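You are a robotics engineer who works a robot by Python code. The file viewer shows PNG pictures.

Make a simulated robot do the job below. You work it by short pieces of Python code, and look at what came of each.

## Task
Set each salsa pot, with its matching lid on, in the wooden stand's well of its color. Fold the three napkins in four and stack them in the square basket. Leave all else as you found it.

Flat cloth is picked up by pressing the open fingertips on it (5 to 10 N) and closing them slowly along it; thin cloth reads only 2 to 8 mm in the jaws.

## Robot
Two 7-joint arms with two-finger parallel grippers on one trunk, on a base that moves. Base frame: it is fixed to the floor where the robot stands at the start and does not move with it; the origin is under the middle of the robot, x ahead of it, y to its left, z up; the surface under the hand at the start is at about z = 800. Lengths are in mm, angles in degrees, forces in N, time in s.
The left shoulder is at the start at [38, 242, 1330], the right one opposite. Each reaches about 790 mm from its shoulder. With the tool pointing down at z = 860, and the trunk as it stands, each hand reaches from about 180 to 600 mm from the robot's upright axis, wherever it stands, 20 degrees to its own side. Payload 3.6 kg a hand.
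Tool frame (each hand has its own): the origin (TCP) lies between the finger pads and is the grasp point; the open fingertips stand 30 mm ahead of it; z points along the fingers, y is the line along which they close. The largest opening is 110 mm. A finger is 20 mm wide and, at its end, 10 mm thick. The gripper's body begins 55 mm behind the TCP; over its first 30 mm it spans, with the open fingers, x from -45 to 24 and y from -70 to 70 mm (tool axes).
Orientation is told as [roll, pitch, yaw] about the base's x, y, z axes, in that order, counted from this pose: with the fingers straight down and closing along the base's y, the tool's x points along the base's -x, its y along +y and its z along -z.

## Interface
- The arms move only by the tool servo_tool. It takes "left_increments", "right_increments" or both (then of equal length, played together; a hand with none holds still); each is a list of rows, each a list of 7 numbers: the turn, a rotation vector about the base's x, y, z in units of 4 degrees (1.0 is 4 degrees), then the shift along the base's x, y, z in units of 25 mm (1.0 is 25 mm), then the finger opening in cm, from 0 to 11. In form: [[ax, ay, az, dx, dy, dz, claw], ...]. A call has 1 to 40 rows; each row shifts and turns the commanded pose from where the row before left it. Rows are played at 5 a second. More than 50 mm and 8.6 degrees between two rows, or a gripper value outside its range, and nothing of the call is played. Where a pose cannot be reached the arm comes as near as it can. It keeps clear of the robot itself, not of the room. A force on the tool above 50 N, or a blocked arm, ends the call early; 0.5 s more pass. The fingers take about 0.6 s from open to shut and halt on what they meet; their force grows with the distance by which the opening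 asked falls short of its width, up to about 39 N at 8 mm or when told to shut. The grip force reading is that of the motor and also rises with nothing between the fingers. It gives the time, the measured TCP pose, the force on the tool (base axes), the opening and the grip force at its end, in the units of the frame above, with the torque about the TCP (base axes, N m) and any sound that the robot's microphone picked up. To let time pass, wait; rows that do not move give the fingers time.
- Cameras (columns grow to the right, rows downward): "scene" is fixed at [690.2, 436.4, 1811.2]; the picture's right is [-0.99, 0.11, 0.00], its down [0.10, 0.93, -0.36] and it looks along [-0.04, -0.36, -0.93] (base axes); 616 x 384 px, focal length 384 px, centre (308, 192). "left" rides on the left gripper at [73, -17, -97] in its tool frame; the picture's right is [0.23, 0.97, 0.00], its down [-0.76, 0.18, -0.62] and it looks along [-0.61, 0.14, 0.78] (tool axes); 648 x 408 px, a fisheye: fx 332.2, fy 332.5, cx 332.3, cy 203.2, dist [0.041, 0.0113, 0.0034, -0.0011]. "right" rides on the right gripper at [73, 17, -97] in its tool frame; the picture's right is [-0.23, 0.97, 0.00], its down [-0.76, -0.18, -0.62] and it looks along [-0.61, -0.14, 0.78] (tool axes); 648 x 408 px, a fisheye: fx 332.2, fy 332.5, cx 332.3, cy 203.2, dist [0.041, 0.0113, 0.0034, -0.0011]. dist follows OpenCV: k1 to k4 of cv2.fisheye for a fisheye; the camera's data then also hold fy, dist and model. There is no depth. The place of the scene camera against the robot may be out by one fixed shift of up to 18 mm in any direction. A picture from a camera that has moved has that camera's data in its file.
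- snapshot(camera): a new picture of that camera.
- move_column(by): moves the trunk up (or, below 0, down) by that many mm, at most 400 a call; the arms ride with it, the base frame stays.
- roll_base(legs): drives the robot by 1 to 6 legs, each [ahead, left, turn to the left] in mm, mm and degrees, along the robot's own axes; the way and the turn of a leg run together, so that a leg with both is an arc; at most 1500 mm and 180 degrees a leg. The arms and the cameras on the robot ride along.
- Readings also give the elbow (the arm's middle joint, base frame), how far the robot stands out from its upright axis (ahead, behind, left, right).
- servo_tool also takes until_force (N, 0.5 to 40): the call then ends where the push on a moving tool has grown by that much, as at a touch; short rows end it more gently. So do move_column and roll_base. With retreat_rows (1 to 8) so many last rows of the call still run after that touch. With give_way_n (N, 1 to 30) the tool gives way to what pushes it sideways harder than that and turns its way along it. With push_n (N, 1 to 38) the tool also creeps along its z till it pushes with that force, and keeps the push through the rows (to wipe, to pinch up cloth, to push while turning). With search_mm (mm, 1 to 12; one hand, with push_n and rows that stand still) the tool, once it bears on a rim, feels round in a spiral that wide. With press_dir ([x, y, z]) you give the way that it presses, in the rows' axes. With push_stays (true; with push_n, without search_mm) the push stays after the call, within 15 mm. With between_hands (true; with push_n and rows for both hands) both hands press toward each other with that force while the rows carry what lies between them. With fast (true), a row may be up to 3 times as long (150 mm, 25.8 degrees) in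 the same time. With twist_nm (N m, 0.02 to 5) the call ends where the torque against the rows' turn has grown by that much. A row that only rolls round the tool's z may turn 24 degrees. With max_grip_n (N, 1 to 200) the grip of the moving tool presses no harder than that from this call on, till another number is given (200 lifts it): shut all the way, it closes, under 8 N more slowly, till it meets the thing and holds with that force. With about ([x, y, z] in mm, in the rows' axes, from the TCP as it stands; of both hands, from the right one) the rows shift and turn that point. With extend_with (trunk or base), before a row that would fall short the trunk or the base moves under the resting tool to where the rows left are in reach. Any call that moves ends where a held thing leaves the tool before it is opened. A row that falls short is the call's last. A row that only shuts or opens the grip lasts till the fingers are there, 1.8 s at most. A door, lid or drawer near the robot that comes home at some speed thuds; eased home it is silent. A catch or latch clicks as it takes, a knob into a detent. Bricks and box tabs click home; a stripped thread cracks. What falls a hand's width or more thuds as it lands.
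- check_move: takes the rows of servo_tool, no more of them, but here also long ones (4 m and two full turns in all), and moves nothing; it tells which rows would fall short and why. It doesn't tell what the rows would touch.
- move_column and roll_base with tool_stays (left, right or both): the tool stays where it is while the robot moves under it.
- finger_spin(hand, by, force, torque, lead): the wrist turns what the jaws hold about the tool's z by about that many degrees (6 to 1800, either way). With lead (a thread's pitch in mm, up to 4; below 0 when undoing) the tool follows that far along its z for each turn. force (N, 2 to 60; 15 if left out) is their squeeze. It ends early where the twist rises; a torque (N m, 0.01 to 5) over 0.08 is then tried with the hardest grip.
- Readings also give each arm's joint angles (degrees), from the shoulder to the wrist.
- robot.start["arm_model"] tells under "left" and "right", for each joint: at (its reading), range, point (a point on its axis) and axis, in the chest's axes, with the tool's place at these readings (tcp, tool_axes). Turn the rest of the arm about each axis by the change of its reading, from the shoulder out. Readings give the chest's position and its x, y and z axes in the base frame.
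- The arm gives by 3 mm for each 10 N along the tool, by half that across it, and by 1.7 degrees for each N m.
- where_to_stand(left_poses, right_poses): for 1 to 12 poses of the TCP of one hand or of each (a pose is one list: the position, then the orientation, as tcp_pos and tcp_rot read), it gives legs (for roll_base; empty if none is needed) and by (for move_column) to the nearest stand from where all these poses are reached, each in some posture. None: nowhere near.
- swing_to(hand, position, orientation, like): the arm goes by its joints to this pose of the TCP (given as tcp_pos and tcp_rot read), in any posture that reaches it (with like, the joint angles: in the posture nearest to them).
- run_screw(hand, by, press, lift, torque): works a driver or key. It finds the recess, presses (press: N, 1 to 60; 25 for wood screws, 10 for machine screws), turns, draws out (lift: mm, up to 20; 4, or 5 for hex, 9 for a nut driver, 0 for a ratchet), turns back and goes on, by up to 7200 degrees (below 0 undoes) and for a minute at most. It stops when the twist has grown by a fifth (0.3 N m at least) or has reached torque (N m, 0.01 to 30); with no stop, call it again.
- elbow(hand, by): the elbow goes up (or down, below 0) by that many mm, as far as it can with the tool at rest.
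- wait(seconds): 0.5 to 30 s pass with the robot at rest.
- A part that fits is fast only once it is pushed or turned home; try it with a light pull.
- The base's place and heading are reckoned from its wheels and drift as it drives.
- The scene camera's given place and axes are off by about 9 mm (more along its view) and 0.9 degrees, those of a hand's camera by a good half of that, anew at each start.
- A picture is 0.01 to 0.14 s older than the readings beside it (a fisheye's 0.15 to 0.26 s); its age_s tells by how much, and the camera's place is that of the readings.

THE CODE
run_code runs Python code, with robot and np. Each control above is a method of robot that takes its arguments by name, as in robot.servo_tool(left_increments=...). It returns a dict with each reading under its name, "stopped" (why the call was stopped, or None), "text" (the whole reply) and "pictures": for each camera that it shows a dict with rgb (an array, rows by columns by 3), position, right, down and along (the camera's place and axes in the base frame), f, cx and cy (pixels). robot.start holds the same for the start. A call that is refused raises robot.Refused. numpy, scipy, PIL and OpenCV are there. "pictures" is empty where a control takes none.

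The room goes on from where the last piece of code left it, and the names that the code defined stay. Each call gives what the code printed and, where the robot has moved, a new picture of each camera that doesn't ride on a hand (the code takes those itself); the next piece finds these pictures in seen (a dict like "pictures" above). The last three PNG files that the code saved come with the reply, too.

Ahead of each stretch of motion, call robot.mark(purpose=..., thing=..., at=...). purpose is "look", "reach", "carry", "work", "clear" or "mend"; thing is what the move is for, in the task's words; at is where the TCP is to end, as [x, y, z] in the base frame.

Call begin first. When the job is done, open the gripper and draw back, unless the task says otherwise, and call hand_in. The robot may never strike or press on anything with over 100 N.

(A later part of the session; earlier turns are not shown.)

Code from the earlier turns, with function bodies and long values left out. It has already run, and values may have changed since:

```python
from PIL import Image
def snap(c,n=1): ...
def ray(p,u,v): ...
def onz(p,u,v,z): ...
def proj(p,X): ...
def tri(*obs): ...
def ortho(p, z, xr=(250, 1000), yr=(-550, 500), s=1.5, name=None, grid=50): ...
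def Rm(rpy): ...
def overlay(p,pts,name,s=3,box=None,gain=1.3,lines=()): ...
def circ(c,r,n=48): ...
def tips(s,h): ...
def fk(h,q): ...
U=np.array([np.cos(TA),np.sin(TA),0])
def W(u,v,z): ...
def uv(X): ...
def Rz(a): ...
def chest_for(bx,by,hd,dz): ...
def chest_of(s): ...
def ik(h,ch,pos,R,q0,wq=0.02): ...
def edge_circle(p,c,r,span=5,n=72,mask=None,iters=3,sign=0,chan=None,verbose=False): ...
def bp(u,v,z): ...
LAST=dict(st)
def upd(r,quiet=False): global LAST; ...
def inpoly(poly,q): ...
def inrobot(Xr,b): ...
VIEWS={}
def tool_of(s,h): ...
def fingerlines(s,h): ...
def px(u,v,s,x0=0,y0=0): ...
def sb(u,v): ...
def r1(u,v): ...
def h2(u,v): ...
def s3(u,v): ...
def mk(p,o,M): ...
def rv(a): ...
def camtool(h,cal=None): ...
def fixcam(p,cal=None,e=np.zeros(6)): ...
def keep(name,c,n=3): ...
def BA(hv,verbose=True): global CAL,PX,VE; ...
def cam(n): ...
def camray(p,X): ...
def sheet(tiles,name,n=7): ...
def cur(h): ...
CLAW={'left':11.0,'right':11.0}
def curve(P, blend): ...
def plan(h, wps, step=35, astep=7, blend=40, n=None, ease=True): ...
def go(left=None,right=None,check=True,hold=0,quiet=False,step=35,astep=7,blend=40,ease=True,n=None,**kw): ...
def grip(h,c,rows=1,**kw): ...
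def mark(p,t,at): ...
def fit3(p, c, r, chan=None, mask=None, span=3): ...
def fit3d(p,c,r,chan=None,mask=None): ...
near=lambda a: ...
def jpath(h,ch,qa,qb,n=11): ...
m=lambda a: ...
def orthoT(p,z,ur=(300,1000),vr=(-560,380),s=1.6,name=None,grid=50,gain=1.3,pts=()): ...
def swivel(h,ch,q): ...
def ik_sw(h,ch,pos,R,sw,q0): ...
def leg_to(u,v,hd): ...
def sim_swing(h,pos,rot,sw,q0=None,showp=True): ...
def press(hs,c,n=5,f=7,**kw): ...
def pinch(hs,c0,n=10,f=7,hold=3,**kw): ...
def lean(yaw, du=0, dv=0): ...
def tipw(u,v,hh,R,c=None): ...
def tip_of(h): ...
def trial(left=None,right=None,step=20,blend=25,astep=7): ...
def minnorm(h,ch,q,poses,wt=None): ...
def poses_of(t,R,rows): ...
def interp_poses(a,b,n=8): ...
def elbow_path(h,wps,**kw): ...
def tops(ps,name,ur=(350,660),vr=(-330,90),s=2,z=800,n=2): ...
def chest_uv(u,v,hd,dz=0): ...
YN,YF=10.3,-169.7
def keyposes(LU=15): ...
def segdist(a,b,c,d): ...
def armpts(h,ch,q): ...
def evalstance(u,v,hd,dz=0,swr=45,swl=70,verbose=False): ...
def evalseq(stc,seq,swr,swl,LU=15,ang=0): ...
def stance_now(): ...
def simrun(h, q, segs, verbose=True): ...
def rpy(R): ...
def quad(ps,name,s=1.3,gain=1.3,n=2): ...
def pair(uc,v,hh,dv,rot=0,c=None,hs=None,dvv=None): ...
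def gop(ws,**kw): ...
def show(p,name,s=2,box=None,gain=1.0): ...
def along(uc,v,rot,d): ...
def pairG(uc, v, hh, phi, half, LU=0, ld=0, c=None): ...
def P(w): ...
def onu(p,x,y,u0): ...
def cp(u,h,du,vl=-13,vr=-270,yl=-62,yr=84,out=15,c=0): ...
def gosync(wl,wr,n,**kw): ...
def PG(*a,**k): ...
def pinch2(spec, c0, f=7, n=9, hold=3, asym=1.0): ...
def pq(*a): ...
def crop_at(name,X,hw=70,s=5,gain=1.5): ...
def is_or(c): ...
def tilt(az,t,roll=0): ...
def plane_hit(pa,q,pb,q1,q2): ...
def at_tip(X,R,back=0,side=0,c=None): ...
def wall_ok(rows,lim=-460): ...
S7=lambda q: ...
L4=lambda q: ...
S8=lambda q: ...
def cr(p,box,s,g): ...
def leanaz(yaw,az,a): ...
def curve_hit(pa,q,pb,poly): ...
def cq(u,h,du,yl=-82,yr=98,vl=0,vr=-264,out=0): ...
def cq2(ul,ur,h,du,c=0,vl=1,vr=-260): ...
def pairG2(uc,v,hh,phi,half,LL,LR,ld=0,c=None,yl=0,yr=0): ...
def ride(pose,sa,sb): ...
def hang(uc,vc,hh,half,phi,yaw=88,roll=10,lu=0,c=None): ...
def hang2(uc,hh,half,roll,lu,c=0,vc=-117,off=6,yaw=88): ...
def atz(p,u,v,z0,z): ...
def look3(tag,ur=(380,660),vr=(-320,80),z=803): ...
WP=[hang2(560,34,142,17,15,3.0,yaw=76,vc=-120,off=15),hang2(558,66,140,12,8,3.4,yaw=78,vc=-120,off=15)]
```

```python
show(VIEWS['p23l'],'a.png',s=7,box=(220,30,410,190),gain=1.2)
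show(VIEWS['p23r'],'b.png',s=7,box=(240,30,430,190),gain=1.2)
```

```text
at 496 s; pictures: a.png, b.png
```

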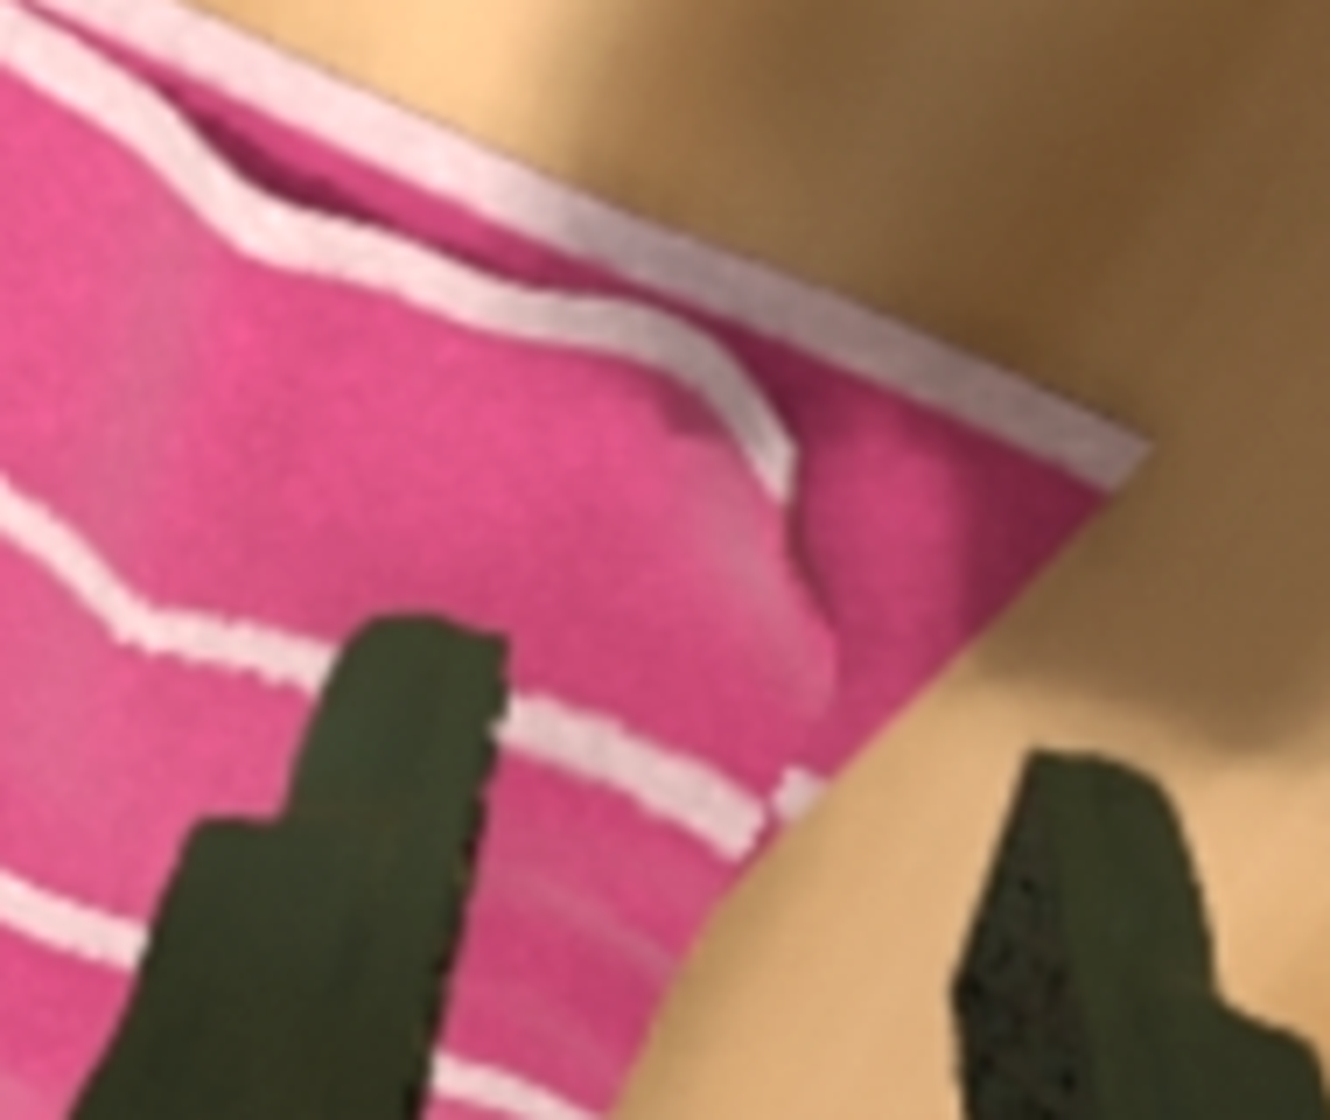

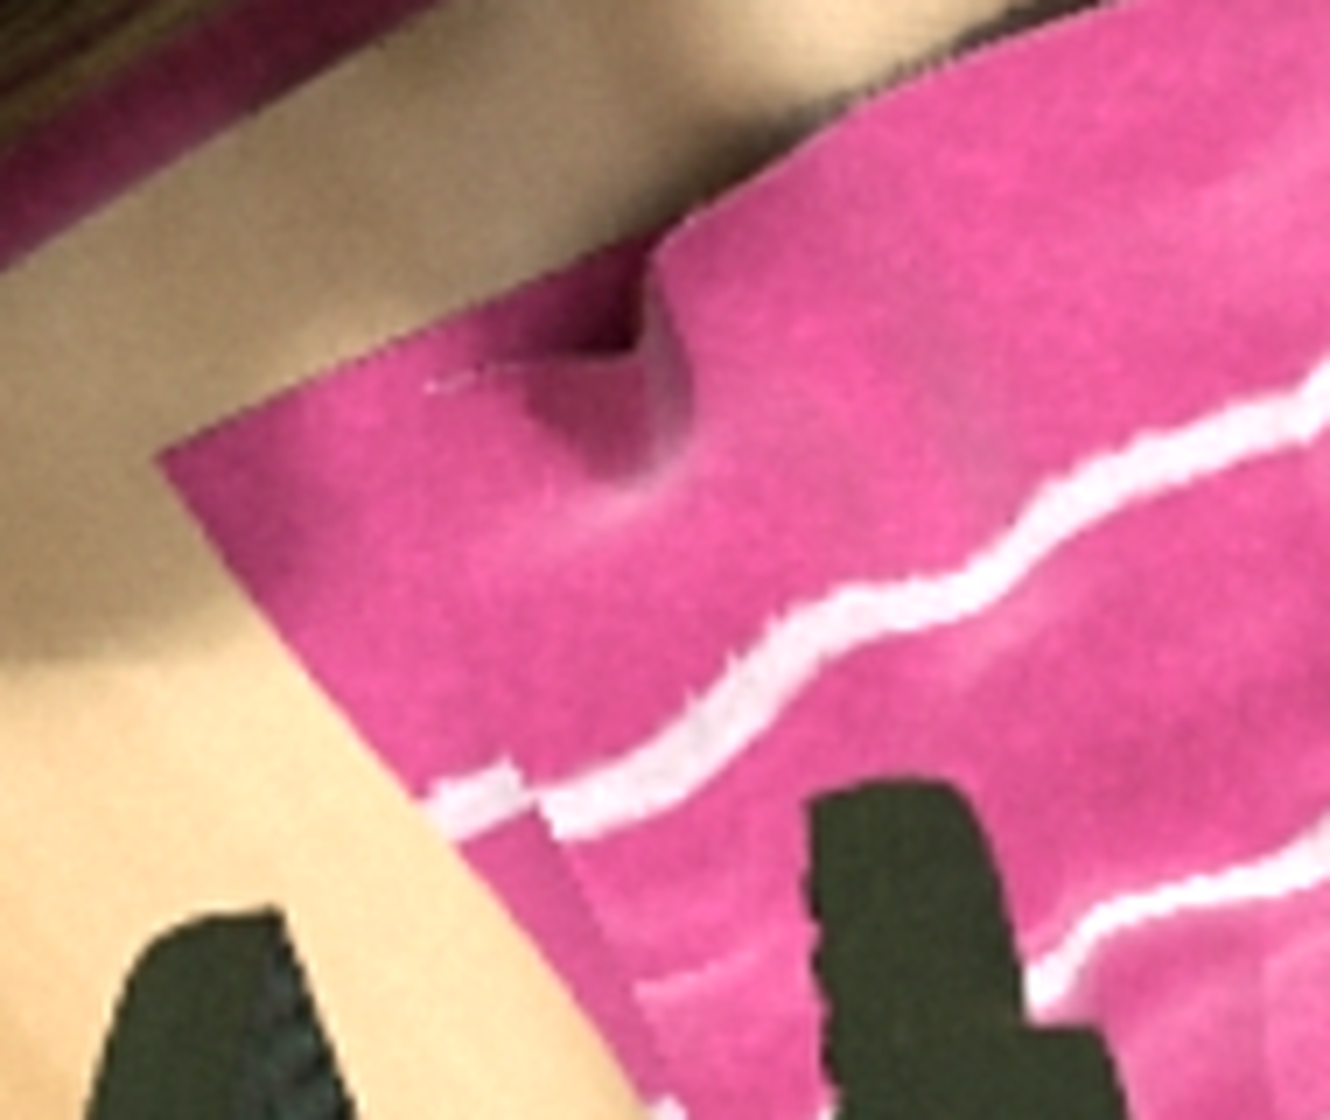

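```python
ks=[k for k in VIEWS if k[0]=='L' and k[1:].isdigit() and int(k[1:])>=36]
for k in ks:
    s=VIEWS[k]['state']
    o=[]
    for h in('left','right'):
        t,R=tool_of(s,h); o.append((np.round(uv(t+R[:,2]*30),1).tolist(),s[h+'_tcp_rot'],s[h+'_opening'],s[h+'_contact_force']))
    print(k,s['clock'],o)
ims=[Image.fromarray(np.clip(VIEWS[k]['rgb']*1.3,0,255).astype(np.uint8)).crop((130,10,530,290)) for k in ks]
S=Image.new('RGB',(1600,280*((len(ims)+3)//4)))
from PIL import ImageDraw
for i,im in enumerate(ims):
    ImageDraw.Draw(im).text((4,4),ks[i],fill=(255,255,0)); S.paste(im,((i%4)*400,(i//4)*280))
S.save('c.png')
```

```text
L36 111.7 [([588.3, -7.9, 815.2], [6.7, -0.5, -79.9], 36.2, [0.2, 0.0, 0.2]), ([580.3, -261.4, 814.9], [0.2, 0.0, 100.2], 36.5, [0.1, 0.2, 0.1])]
L37 114.0 [([570.9, -3.8, 899.5], [-0.1, 0.0, -114.8], 45.1, [0.3, 0.0, 0.0]), ([530.9, -255.0, 900.1], [0.2, 0.0, 65.0], 46.4, [0.2, 0.0, 0.2])]
L38 119.9 [([571.0, -8.4, 899.8], [-0.2, 0.3, -115.8], 45.1, [0.2, -0.4, 0.0]), ([528.7, -258.1, 900.2], [-0.2, -0.1, 64.5], 46.4, [0.3, -0.2, 0.3])]
L39 124.2 [([581.4, -133.4, 844.7], [-0.2, -15.1, -169.8], 45.1, [0.0, -0.2, 0.2]), ([483.7, -130.5, 844.6], [0.0, -15.0, 10.4], 46.4, [0.3, -0.5, 0.2])]
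L40 126.6 [([583.5, -136.9, 805.3], [0.2, -14.9, -169.9], 45.1, [-0.3, -0.2, 6.3]), ([482.6, -130.3, 803.1], [0.1, -15.1, 10.4], 46.4, [-0.3, -1.4, 10.0])]
L41 131.4 [([583.4, -137.2, 805.2], [0.3, -15.0, -169.6], 1.9, [-0.7, -0.2, 5.7]), ([482.6, -130.5, 803.1], [0.3, -15.0, 10.2], 9.0, [0.0, -0.3, 9.4])]
L42 134.7 [([583.7, -136.3, 997.4], [-0.1, -14.7, -169.7], 1.9, [0.4, -0.2, -0.3]), ([482.9, -131.7, 995.5], [0.1, -14.8, 10.3], 9.0, [0.3, -0.5, 0.4])]
L43 142.8 [([521.4, -226.7, 995.6], [0.0, -15.2, -167.8], 1.9, [-0.4, -0.4, 0.0]), ([420.7, -225.1, 995.4], [-0.5, -15.0, 12.3], 9.0, [0.5, -0.2, 0.2])]
L44 147.3 [([519.6, -484.7, 822.3], [16.1, -14.8, -169.9], 1.9, [0.2, -0.2, 0.3]), ([418.4, -483.6, 822.5], [-16.3, -15.0, 14.4], 9.0, [0.4, -0.6, 0.7])]
L45 150.2 [([511.6, -400.0, 1040.3], [2.2, -15.1, -168.1], 1.9, [0.2, -0.4, 0.0]), ([411.8, -399.5, 1040.4], [-2.3, -14.9, 12.5], 9.0, [0.2, -0.4, 0.5])]
L46 154.1 [([627.1, 8.2, 1039.7], [2.2, -15.0, -125.1], 1.6, [0.2, -0.7, 0.1]), ([553.6, -60.1, 1040.1], [-2.3, -14.9, 55.6], 9.0, [0.5, -0.1, 0.3])]
L47 161.6 [([452.3, -137.8, 816.5], [0.1, -15.0, -95.0], 1.9, [0.3, -2.4, 0.4]), ([423.0, -233.6, 816.2], [0.0, -15.2, 85.2], 9.0, [0.7, 1.5, 0.7])]
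L48 164.7 [([595.7, -24.7, 910.0], [-0.3, -0.3, -95.0], 35.8, [0.2, 0.2, 0.1]), ([555.5, -199.3, 909.9], [0.1, 0.2, 85.3], 35.8, [-0.1, 0.0, 0.2])]
L49 167.7 [([603.4, -25.2, 802.3], [0.0, 0.1, -95.1], 42.9, [0.4, 0.7, 6.6]), ([545.4, -195.7, 800.9], [-0.2, 0.2, 85.0], 41.9, [0.2, -1.1, 8.4])]
L50 171.7 [([603.0, -25.2, 802.5], [-0.1, 0.0, -95.1], 8.6, [-0.4, 0.3, 6.6]), ([546.1, -195.8, 800.9], [-0.3, 0.0, 84.8], 1.9, [0.2, 0.5, 5.5])]
L51 177.3 [([666.3, -33.7, 1143.7], [18.2, -4.5, -84.6], 8.3, [0.1, -0.1, -0.2]), ([652.8, -215.8, 1142.1], [-17.9, -4.9, 96.9], 1.9, [0.6, -0.1, 0.1])]
L52 182.8 [([385.1, -36.0, 818.0], [0.2, -0.2, -79.7], 8.3, [0.7, 0.1, 0.1]), ([385.0, -219.9, 818.3], [-0.3, -0.1, 100.5], 1.9, [0.3, 0.0, 0.1])]
at 496 s; pictures: c.png
```

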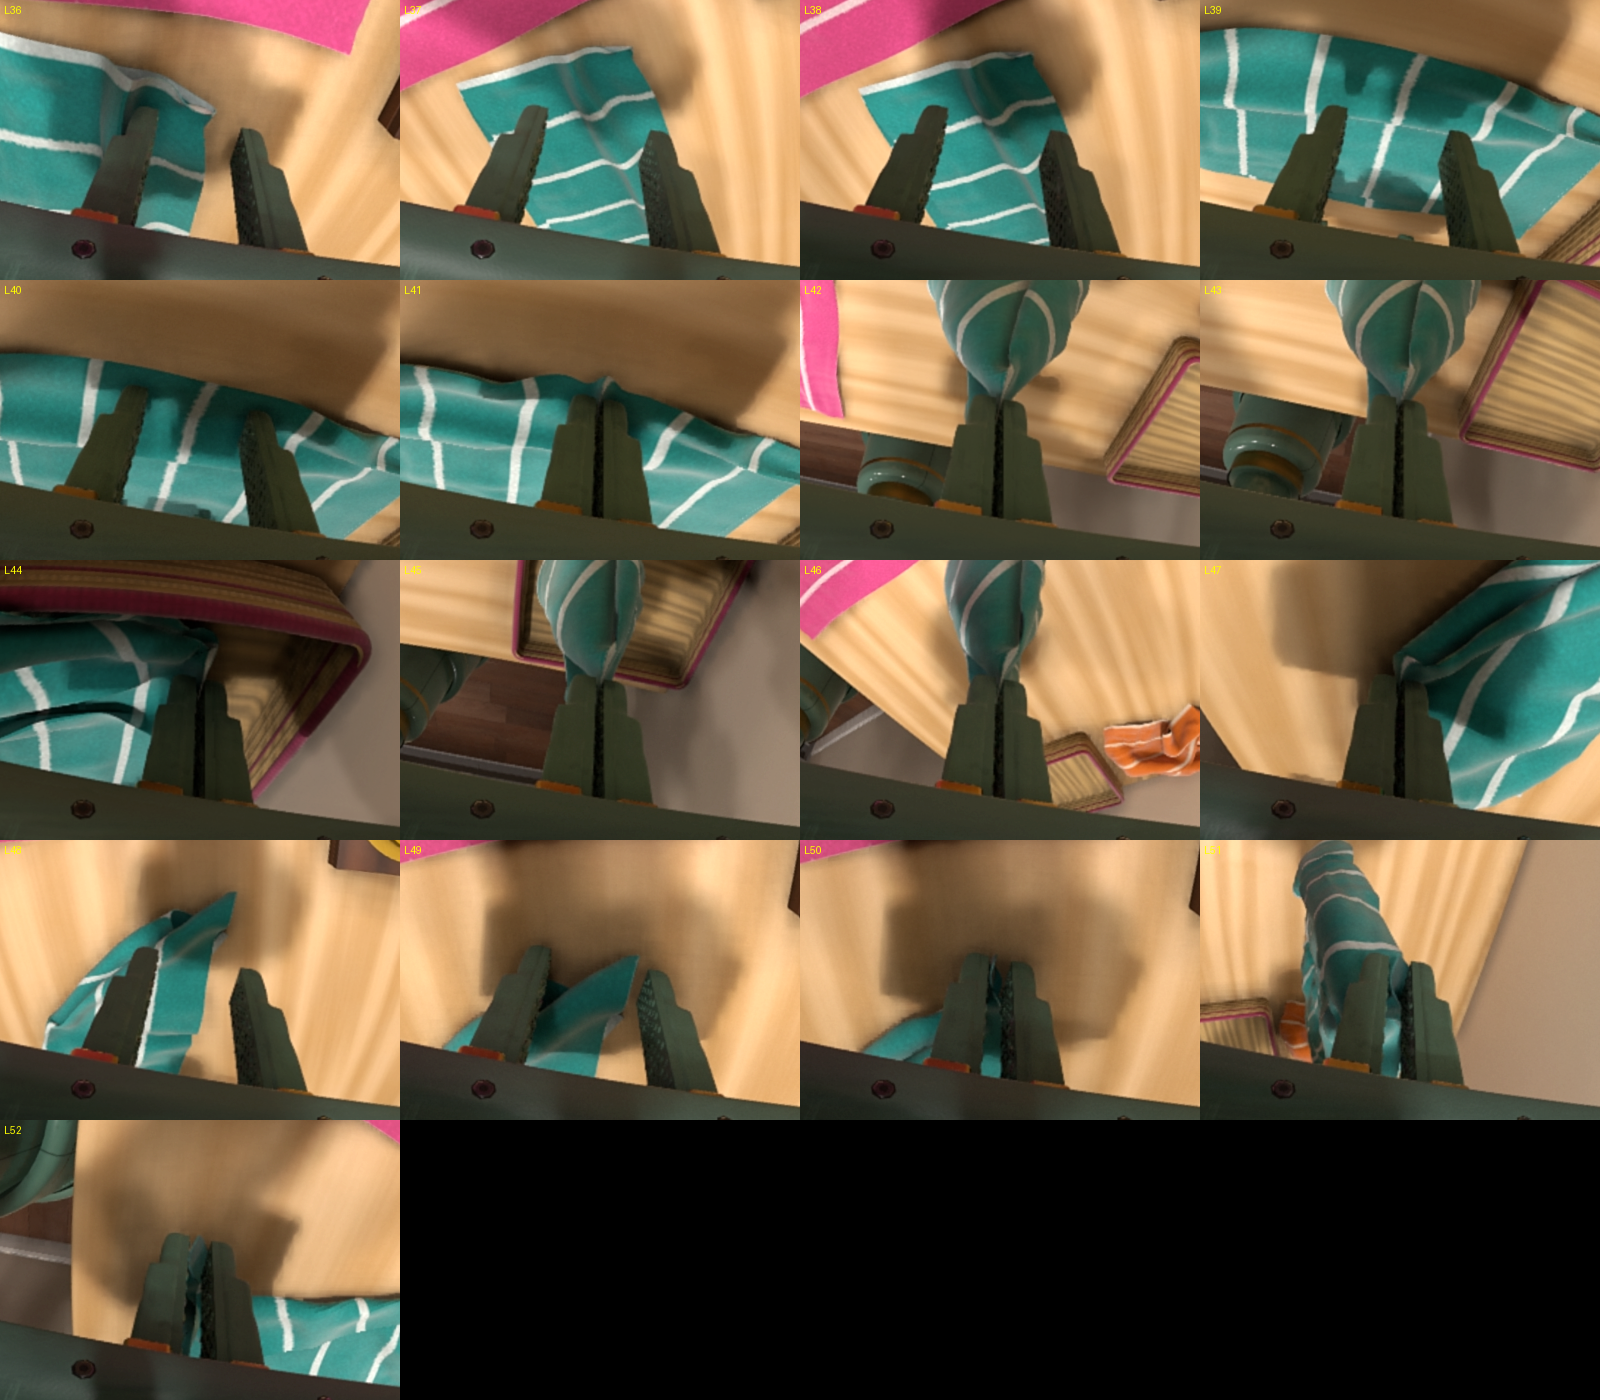

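```python
a=pairG2(520,-122,85,55,112,12,11,0,4.0); b=pairG2(503,-126,75,22,82,12,10,0,4.6); c=pairG2(500,-128,45,0,66,12,8,0,4.6)
mark('reach','pink napkin',c['left'][0])
gosync([w['left'] for w in (a,b,c)],[w['right'] for w in (a,b,c)],15)
print(tip_of('left'),tip_of('right'))
pl=keep('p24l','left'); pr=keep('p24r','right')
tops([pl],'a.png',ur=(500,620),vr=(-290,40),s=5,z=802,n=1)
tops([pr],'b.png',ur=(390,510),vr=(-290,40),s=5,z=804,n=1)
ims=[Image.fromarray(np.clip(p['rgb']*1.2,0,255).astype(np.uint8)) for p in (pl,pr)]
S=Image.new('RGB',(1296,408))
for i,im in enumerate(ims): S.paste(im,(i*648,0))
S.resize((1728,544),Image.LANCZOS).save('c.png')
```

```text
t 499.0 stopped: None
  left uvz [ 572.3 -128.6  874.5] rot [-0.5, -12.0, -169.3] F [0.7, 0.5, 0.1] op 45.1 gf 0.0 q [64, 2, -96, 53, 107, -85, -84] el [ 517.  118. 1178.]
  right uvz [ 430.8 -128.5  874.4] rot [0.2, -8.0, 10.1] F [0.9, 0.3, 0.9] op 45.8 gf 0.0 q [16, 12, -55, 105, 53, -117, 77] el [ 173. -301. 1031.]
  extra {"left joints allow a turn about the tool's z of": [90.0, -270.0], "right joints allow a turn about the tool's z of": [70.0, -290.0], 'stops so far': 1}
[ 566.1 -128.4  845.2] [ 434.9 -128.4  844.7]
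at 499 s; pictures: scene, a.png, b.png, c.png
```

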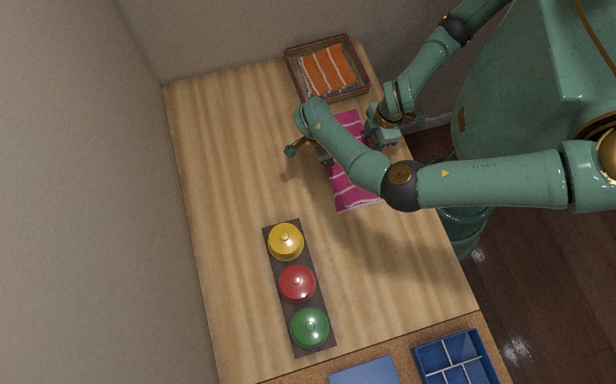

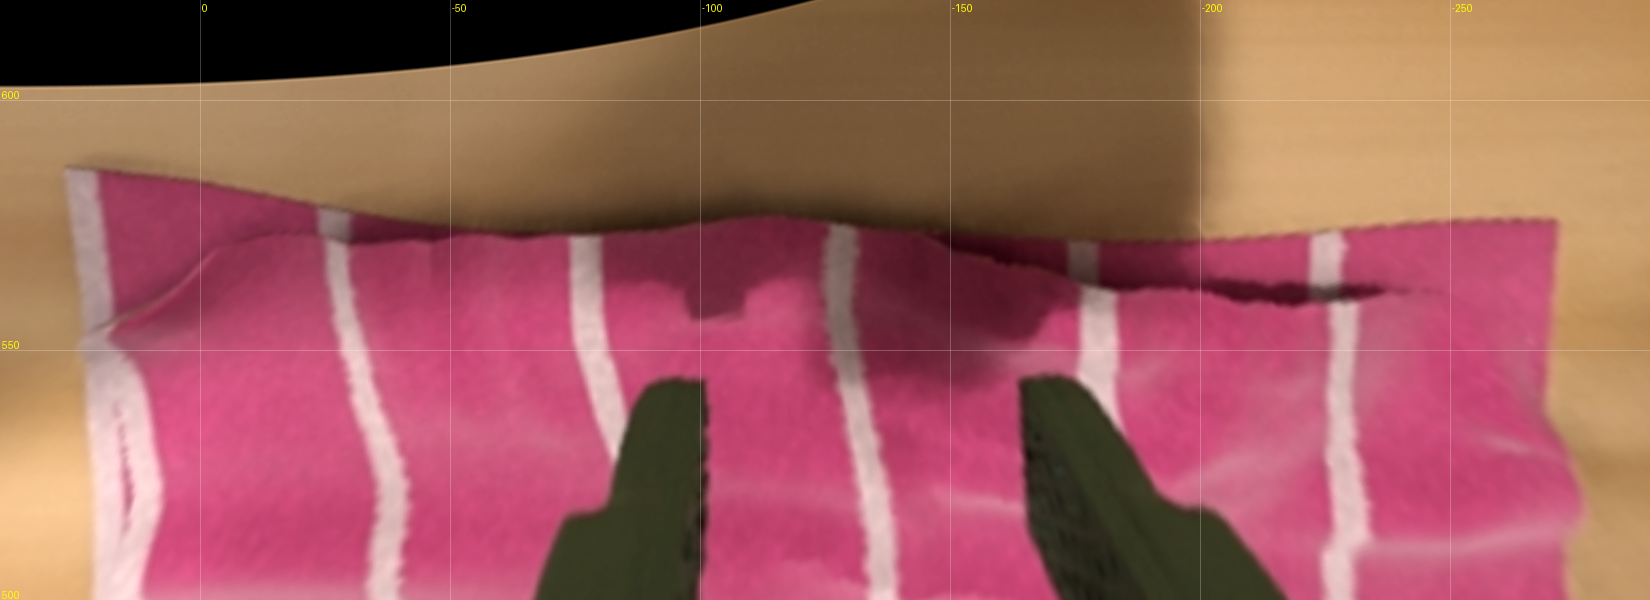

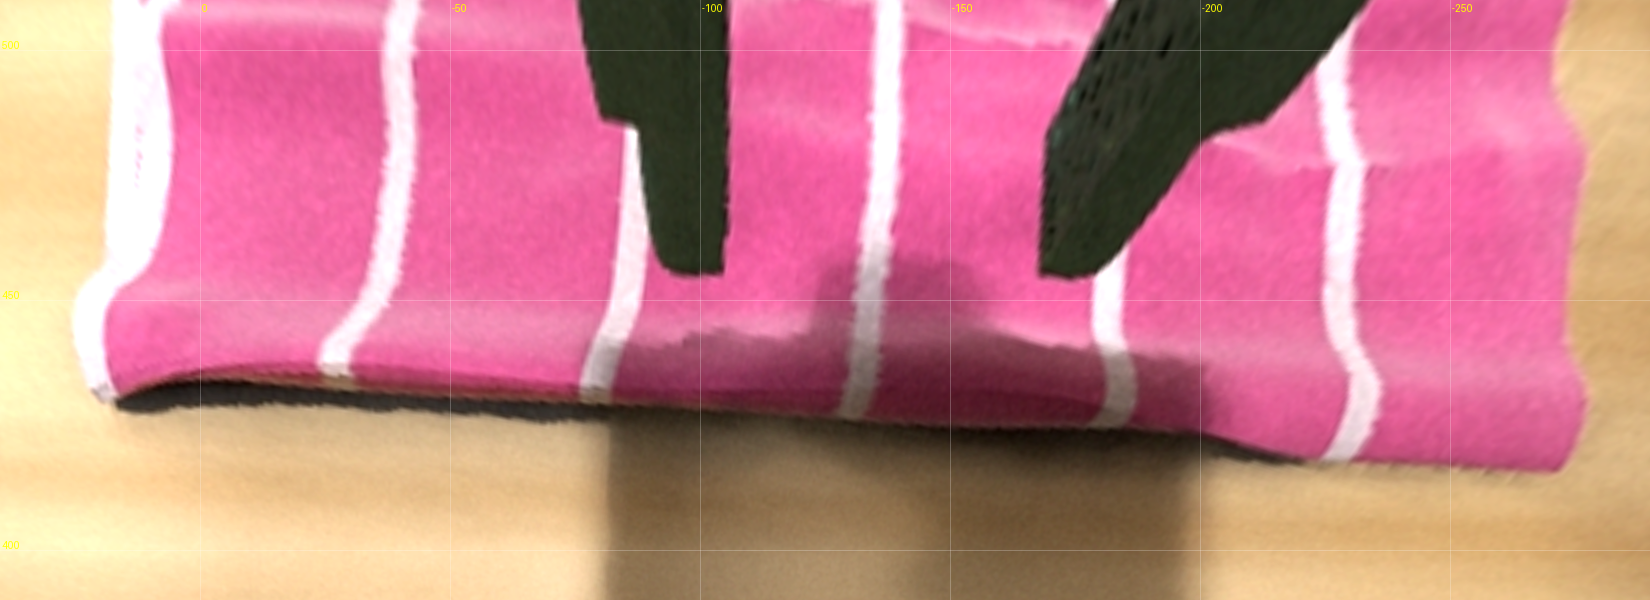

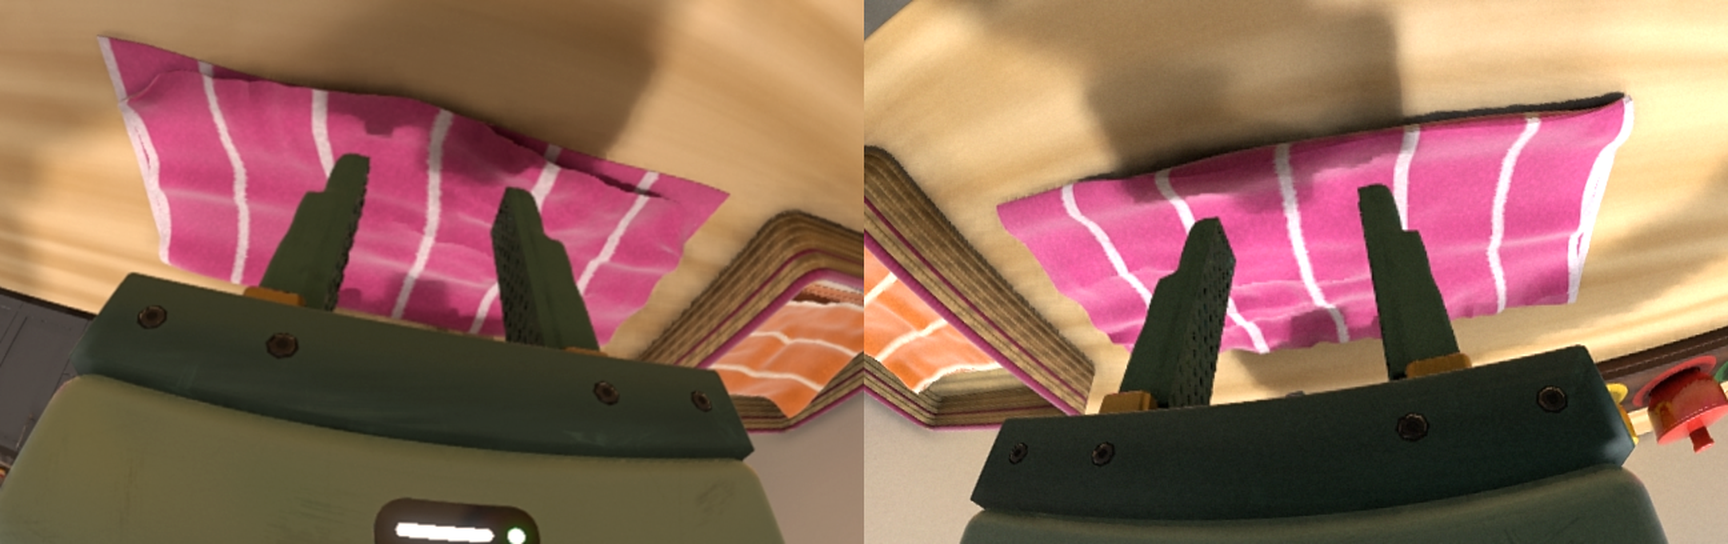

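```python
RLp=Rz(-0.5)@lean(YF,12,0); RRp=Rz(-3.5)@lean(YN,-5,-0.3)
gosync([tipw(563,-123,9,RLp,4.6)],[tipw(432.3,-125,7,RRp,5.6)],5)
print(LAST['left_wrist_torque'],LAST['right_wrist_torque'])
r=robot.servo_tool(left_increments=[[0,0,0,0,0,0,4.6]]*5,right_increments=[[0,0,0,0,0,0,5.6]]*5,push_n=3.5); upd(r)
print(tip_of('left'),tip_of('right'),r['left_wrist_torque'],r['right_wrist_torque'])
def zoom2(tag,box=(200,70,460,230),s=3.2):
    pl=keep(tag+'l','left'); pr=keep(tag+'r','right')
    w,h=int((box[2]-box[0])*s),int((box[3]-box[1])*s)
    ims=[Image.fromarray(np.clip(p['rgb']*1.5,0,255).astype(np.uint8)).crop(box).resize((w,h),Image.LANCZOS) for p in (pl,pr)]
    S=Image.new('RGB',(2*w,h))
    for i,im in enumerate(ims): S.paste(im,(i*w,0))
    S.save('c.png'); return pl,pr
pl,pr=zoom2('p25')
```

```text
t 500.4 stopped: None
  left uvz [ 568.4 -123.4  838.9] rot [0.1, -11.7, -170.4] F [0.9, 0.3, 0.3] op 45.1 gf 0.0 q [60, 0, -96, 46, 104, -81, -90] el [ 502.  111. 1159.]
  right uvz [ 429.5 -124.2  839.1] rot [-0.2, -5.2, 7.3] F [1.4, 1.0, 5.7] op 55.4 gf 0.0 q [16, 10, -56, 97, 50, -112, 76] el [ 177. -290. 1030.]
  extra {"left joints allow a turn about the tool's z of": [80.0, -270.0], "right joints allow a turn about the tool's z of": [70.0, -280.0], 'stops so far': 1}
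[-0.03, 0.12, -0.01] [-0.18, 0.1, 0.03]
t 501.8 stopped: None
  left uvz [ 568.  -123.2  834.3] rot [0.1, -11.6, -170.4] F [0.1, 0.4, 4.2] op 45.4 gf 0.2 q [60, -1, -96, 45, 103, -81, -91] el [ 500.  108. 1157.]
  right uvz [ 429.3 -124.2  839.6] rot [-0.1, -5.0, 7.0] F [0.8, 0.7, 3.9] op 55.7 gf 0.1 q [16, 10, -56, 97, 50, -112, 76] el [ 176. -290. 1030.]
  extra {'left_mean force': [0.97, 0.23, 1.0], 'right_mean force': [1.22, 0.74, 4.46], "left joints allow a turn about the tool's z of": [80.0, -270.0], "right joints allow a turn about the tool's z of": [70.0, -280.0], 'stops so far': 1}
[ 562.  -123.2  804.9] [ 431.9 -124.4  809.7] [0.07, 0.12, 0.0] [-0.12, 0.07, 0.01]
at 502 s; pictures: scene, c.png
```

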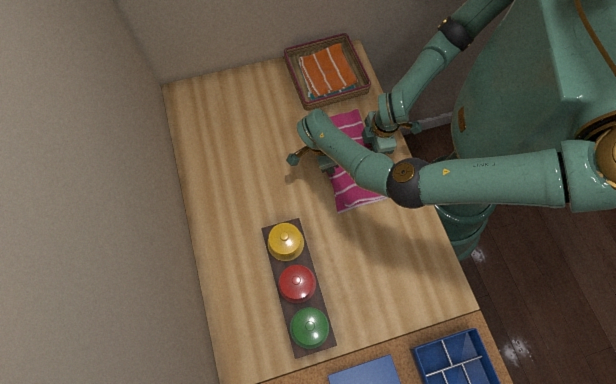

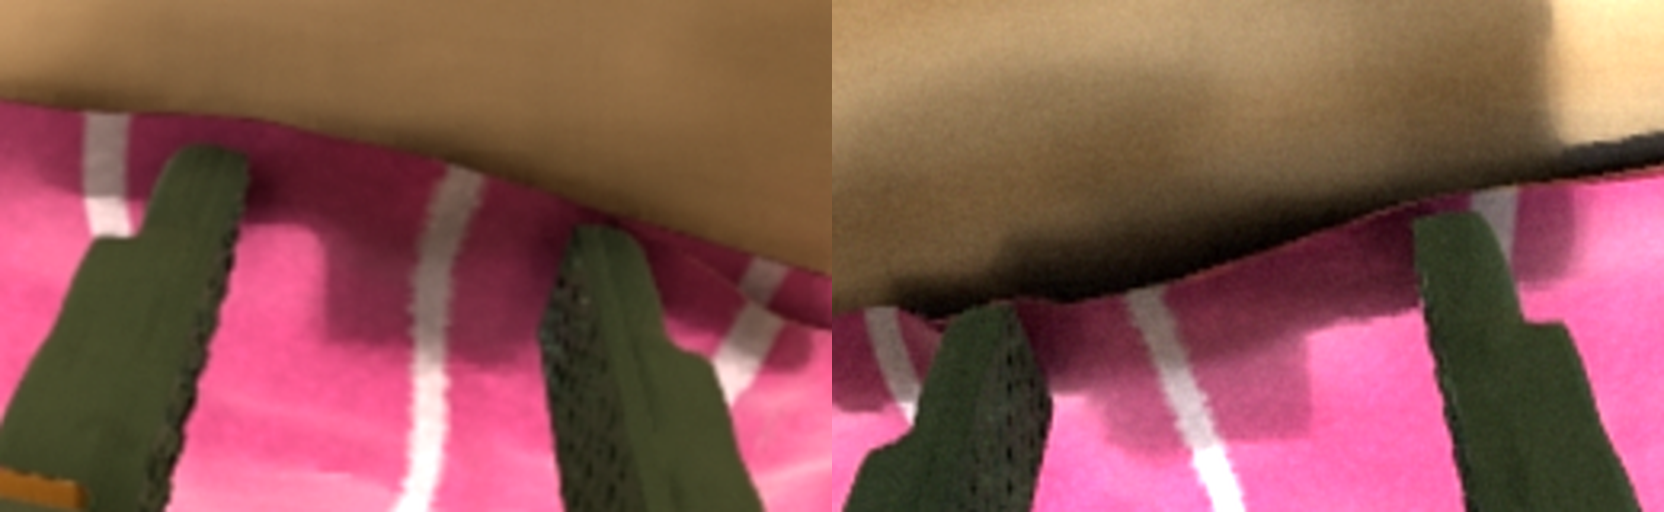

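```python
mark('work','pink napkin',cur('left')[0]-U*12)
d=-U*3/25
rowsL=[[0,0,0,*d,4.6]]*4+[[0,0,0,0,0,0,4.6]]*2; rowsR=[[0,0,0,*(d+np.array([0,0,-0.02*k])),5.6] for k in (0,1,3,4)]+[[0,0,0,0,0,0,5.6]]*2
r=robot.servo_tool(left_increments=np.round(rowsL,4).tolist(),right_increments=np.round(rowsR,4).tolist(),push_n=3.5); upd(r)
print(tip_of('left'),tip_of('right'),r['left_wrist_torque'],r['right_wrist_torque'])
pl,pr=zoom2('p26')
tops([pl],'a.png',ur=(500,620),vr=(-290,40),s=5,z=802,n=1)
tops([pr],'b.png',ur=(390,510),vr=(-290,40),s=5,z=804,n=1)
```

```text
t 503.2 stopped: None
  left uvz [ 556.  -123.1  834.1] rot [0.1, -11.6, -170.4] F [0.4, 0.7, 5.2] op 45.4 gf 0.4 q [60, 1, -96, 49, 102, -80, -88] el [ 502.  116. 1155.]
  right uvz [ 416.7 -124.3  831.4] rot [0.1, -4.9, 7.0] F [1.1, 0.4, 0.7] op 55.7 gf 0.1 q [14, 12, -56, 98, 48, -110, 76] el [ 166. -293. 1028.]
  extra {'left_mean force': [1.17, 0.27, 2.2], 'right_mean force': [0.93, 0.37, 0.67], "left joints allow a turn about the tool's z of": [80.0, -270.0], "right joints allow a turn about the tool's z of": [70.0, -290.0], 'stops so far': 1}
[ 550.  -123.1  804.7] [ 419.2 -124.4  801.5] [0.09, 0.18, 0.01] [-0.05, 0.15, 0.0]
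at 503 s; pictures: scene, c.png, a.png, b.png
```

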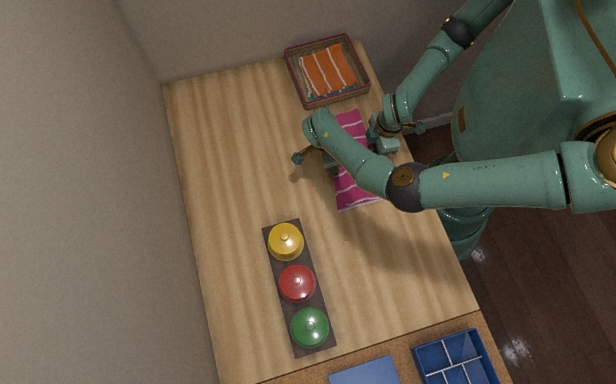

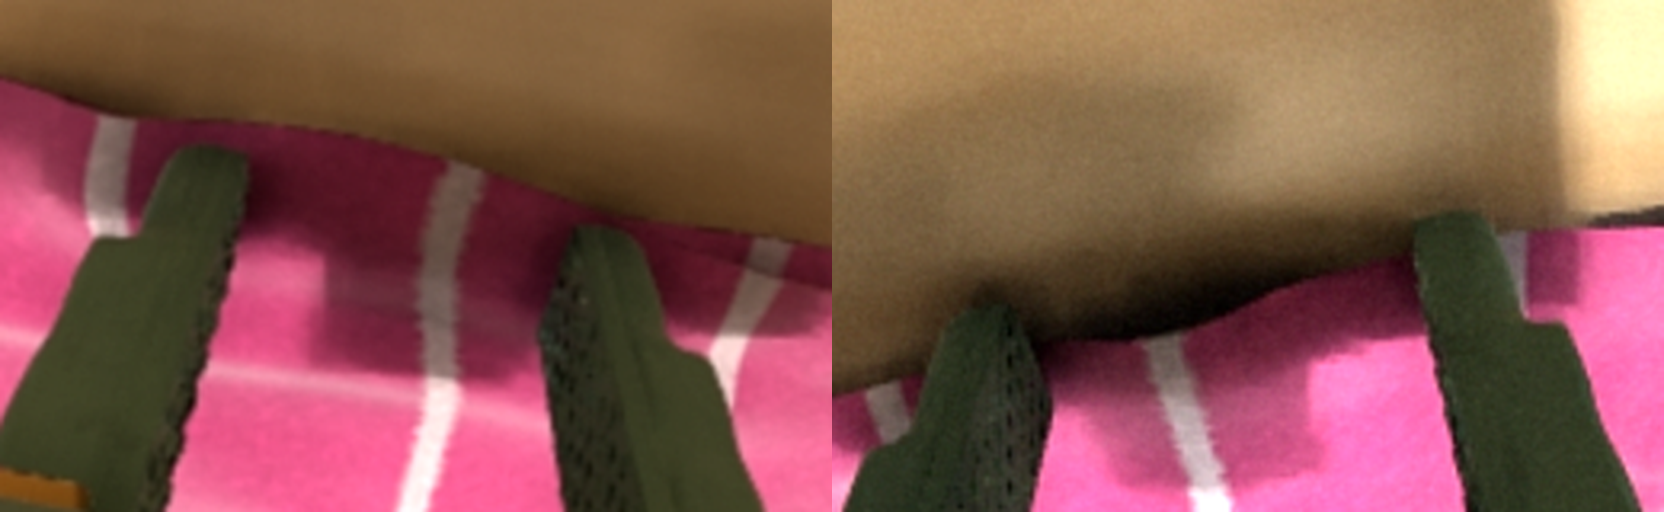

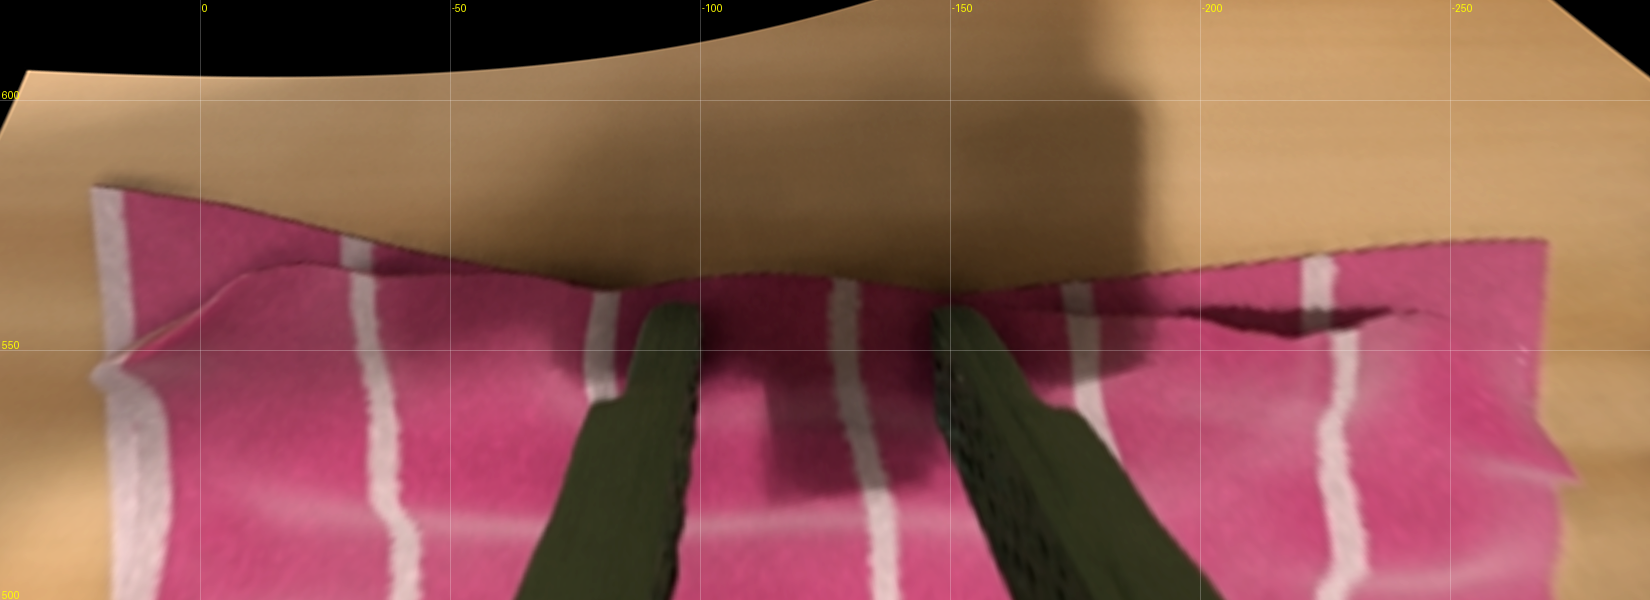

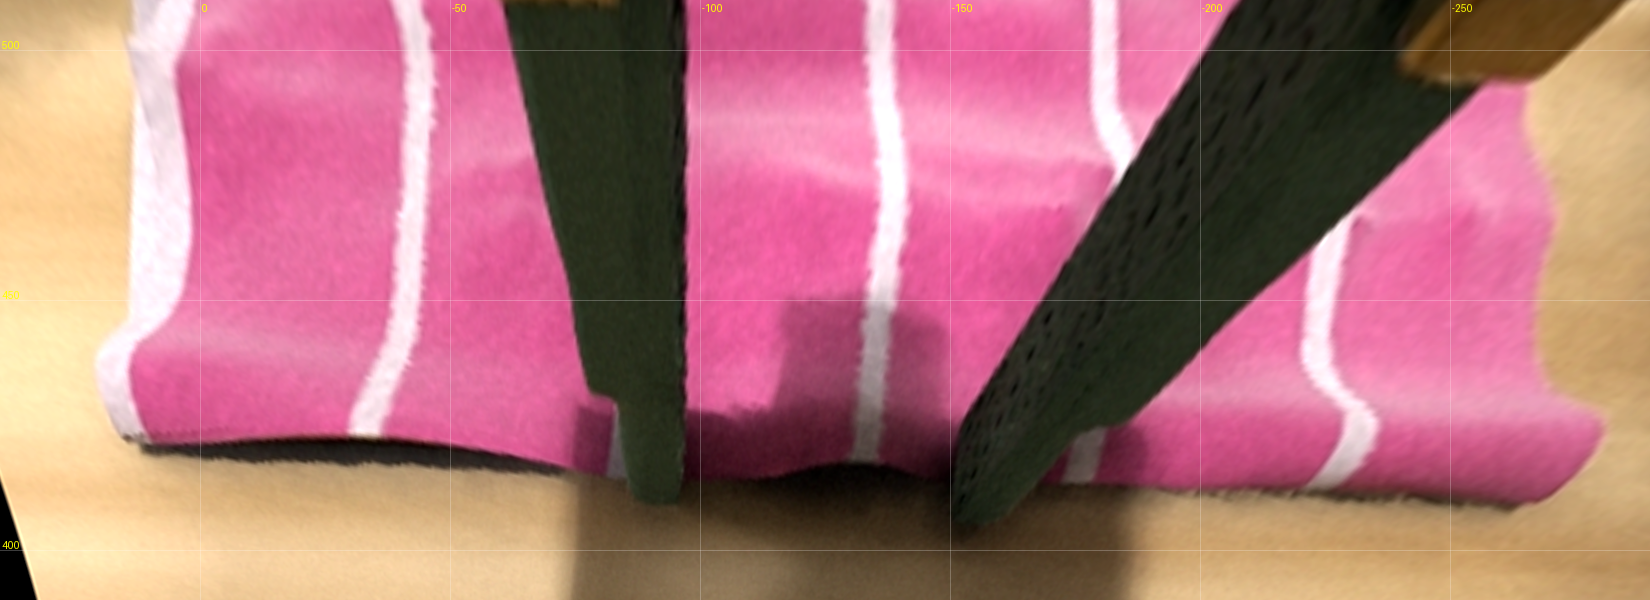

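```python
r=robot.servo_tool(left_increments=[[*(U*0.35/4),0,0,0,4.6]]+[[0,0,0,0,0,0,4.6]]*4,right_increments=[[0,0,0,0,0,0,5.6]]*5,push_n=9.5); upd(r)
print(tip_of('left'),tip_of('right'),r['left_wrist_torque'],r['right_wrist_torque'])
pl,pr=zoom2('p27')
```

```text
t 504.4 stopped: None
  left uvz [ 555.8 -123.1  834. ] rot [-0.1, -11.5, -170.4] F [1.9, 1.1, 9.2] op 45.1 gf 0.1 q [60, 0, -96, 49, 102, -80, -88] el [ 501.  115. 1155.]
  right uvz [ 417.5 -124.3  830.6] rot [0.4, -5.1, 7.0] F [-0.1, -1.2, 9.0] op 55.4 gf 0.0 q [14, 12, -56, 97, 48, -109, 76] el [ 167. -295. 1028.]
  extra {'left_mean force': [2.08, 0.89, 8.89], 'right_mean force': [-0.11, -1.25, 8.94], "left joints allow a turn about the tool's z of": [80.0, -270.0], "right joints allow a turn about the tool's z of": [80.0, -290.0], 'stops so far': 1}
[ 549.8 -122.9  804.6] [ 420.2 -124.2  800.7] [0.13, 0.08, -0.02] [0.07, 0.14, 0.03]
at 504 s; pictures: scene, c.png
```

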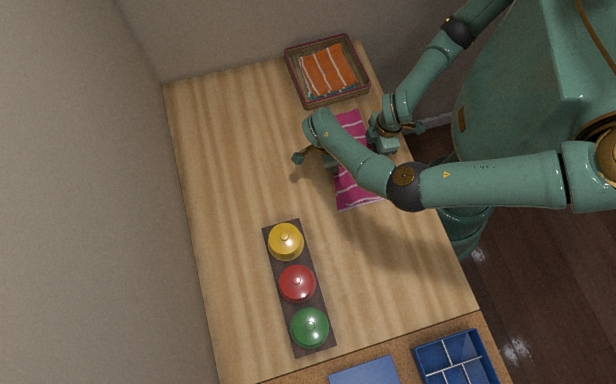

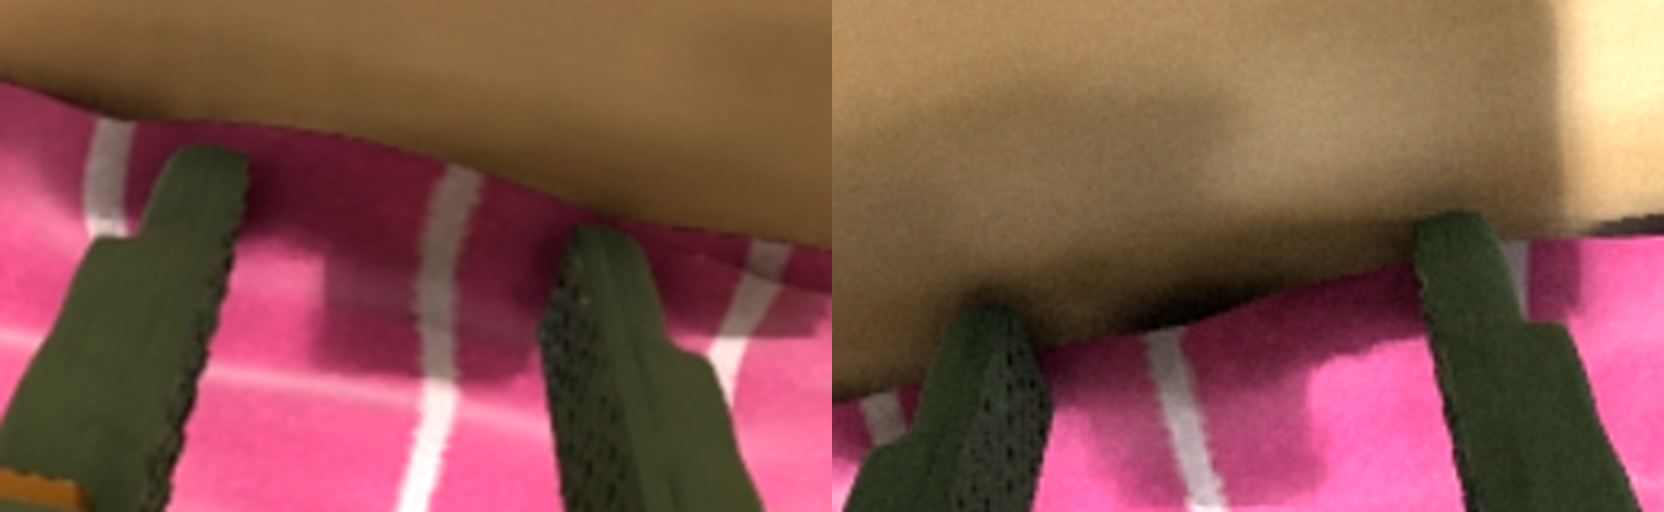

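```python
cs=[5.6]+list(np.linspace(5.6,0,8)[1:])+[0,0,0]
rowsR=[[*((U*0.3/4) if i==0 else (0,0,0)),0,0,0,float(c)] for i,c in enumerate(cs)]
rowsL=[[*((U*0.4/4) if i==0 else (0,0,0)),0,0,0,4.6] for i,c in enumerate(cs)]
r=robot.servo_tool(left_increments=np.round(rowsL,4).tolist(),right_increments=np.round(rowsR,4).tolist(),push_n=9.5); CLAW['right']=0.0; upd(r)
print(tip_of('left'),tip_of('right'),r['left_wrist_torque'],r['right_wrist_torque'])
pl=keep('p28l','left'); pr=keep('p28r','right')
show(pl,'a.png',s=2,gain=1.3); show(pr,'b.png',s=2,gain=1.2)
```

```text
t 508.5 stopped: None
  left uvz [ 555.8 -123.2  834. ] rot [-0.2, -11.8, -170.4] F [1.9, 1.3, 8.9] op 45.1 gf 0.1 q [60, 0, -96, 48, 102, -81, -88] el [ 500.  113. 1155.]
  right uvz [ 418.1 -124.   830.6] rot [0.7, -4.9, 6.8] F [0.0, 0.2, 9.2] op 1.9 gf 30.9 q [14, 12, -56, 97, 48, -109, 76] el [ 168. -294. 1028.]
  extra {'left_mean force': [1.81, 1.43, 9.34], 'right_mean force': [0.49, 0.19, 9.47], "left joints allow a turn about the tool's z of": [80.0, -270.0], "right joints allow a turn about the tool's z of": [80.0, -290.0], 'stops so far': 1}
[ 549.7 -123.   804.6] [ 420.6 -123.8  800.7] [0.03, 0.07, -0.01] [0.02, 0.14, 0.01]
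at 508 s; pictures: scene, a.png, b.png
```

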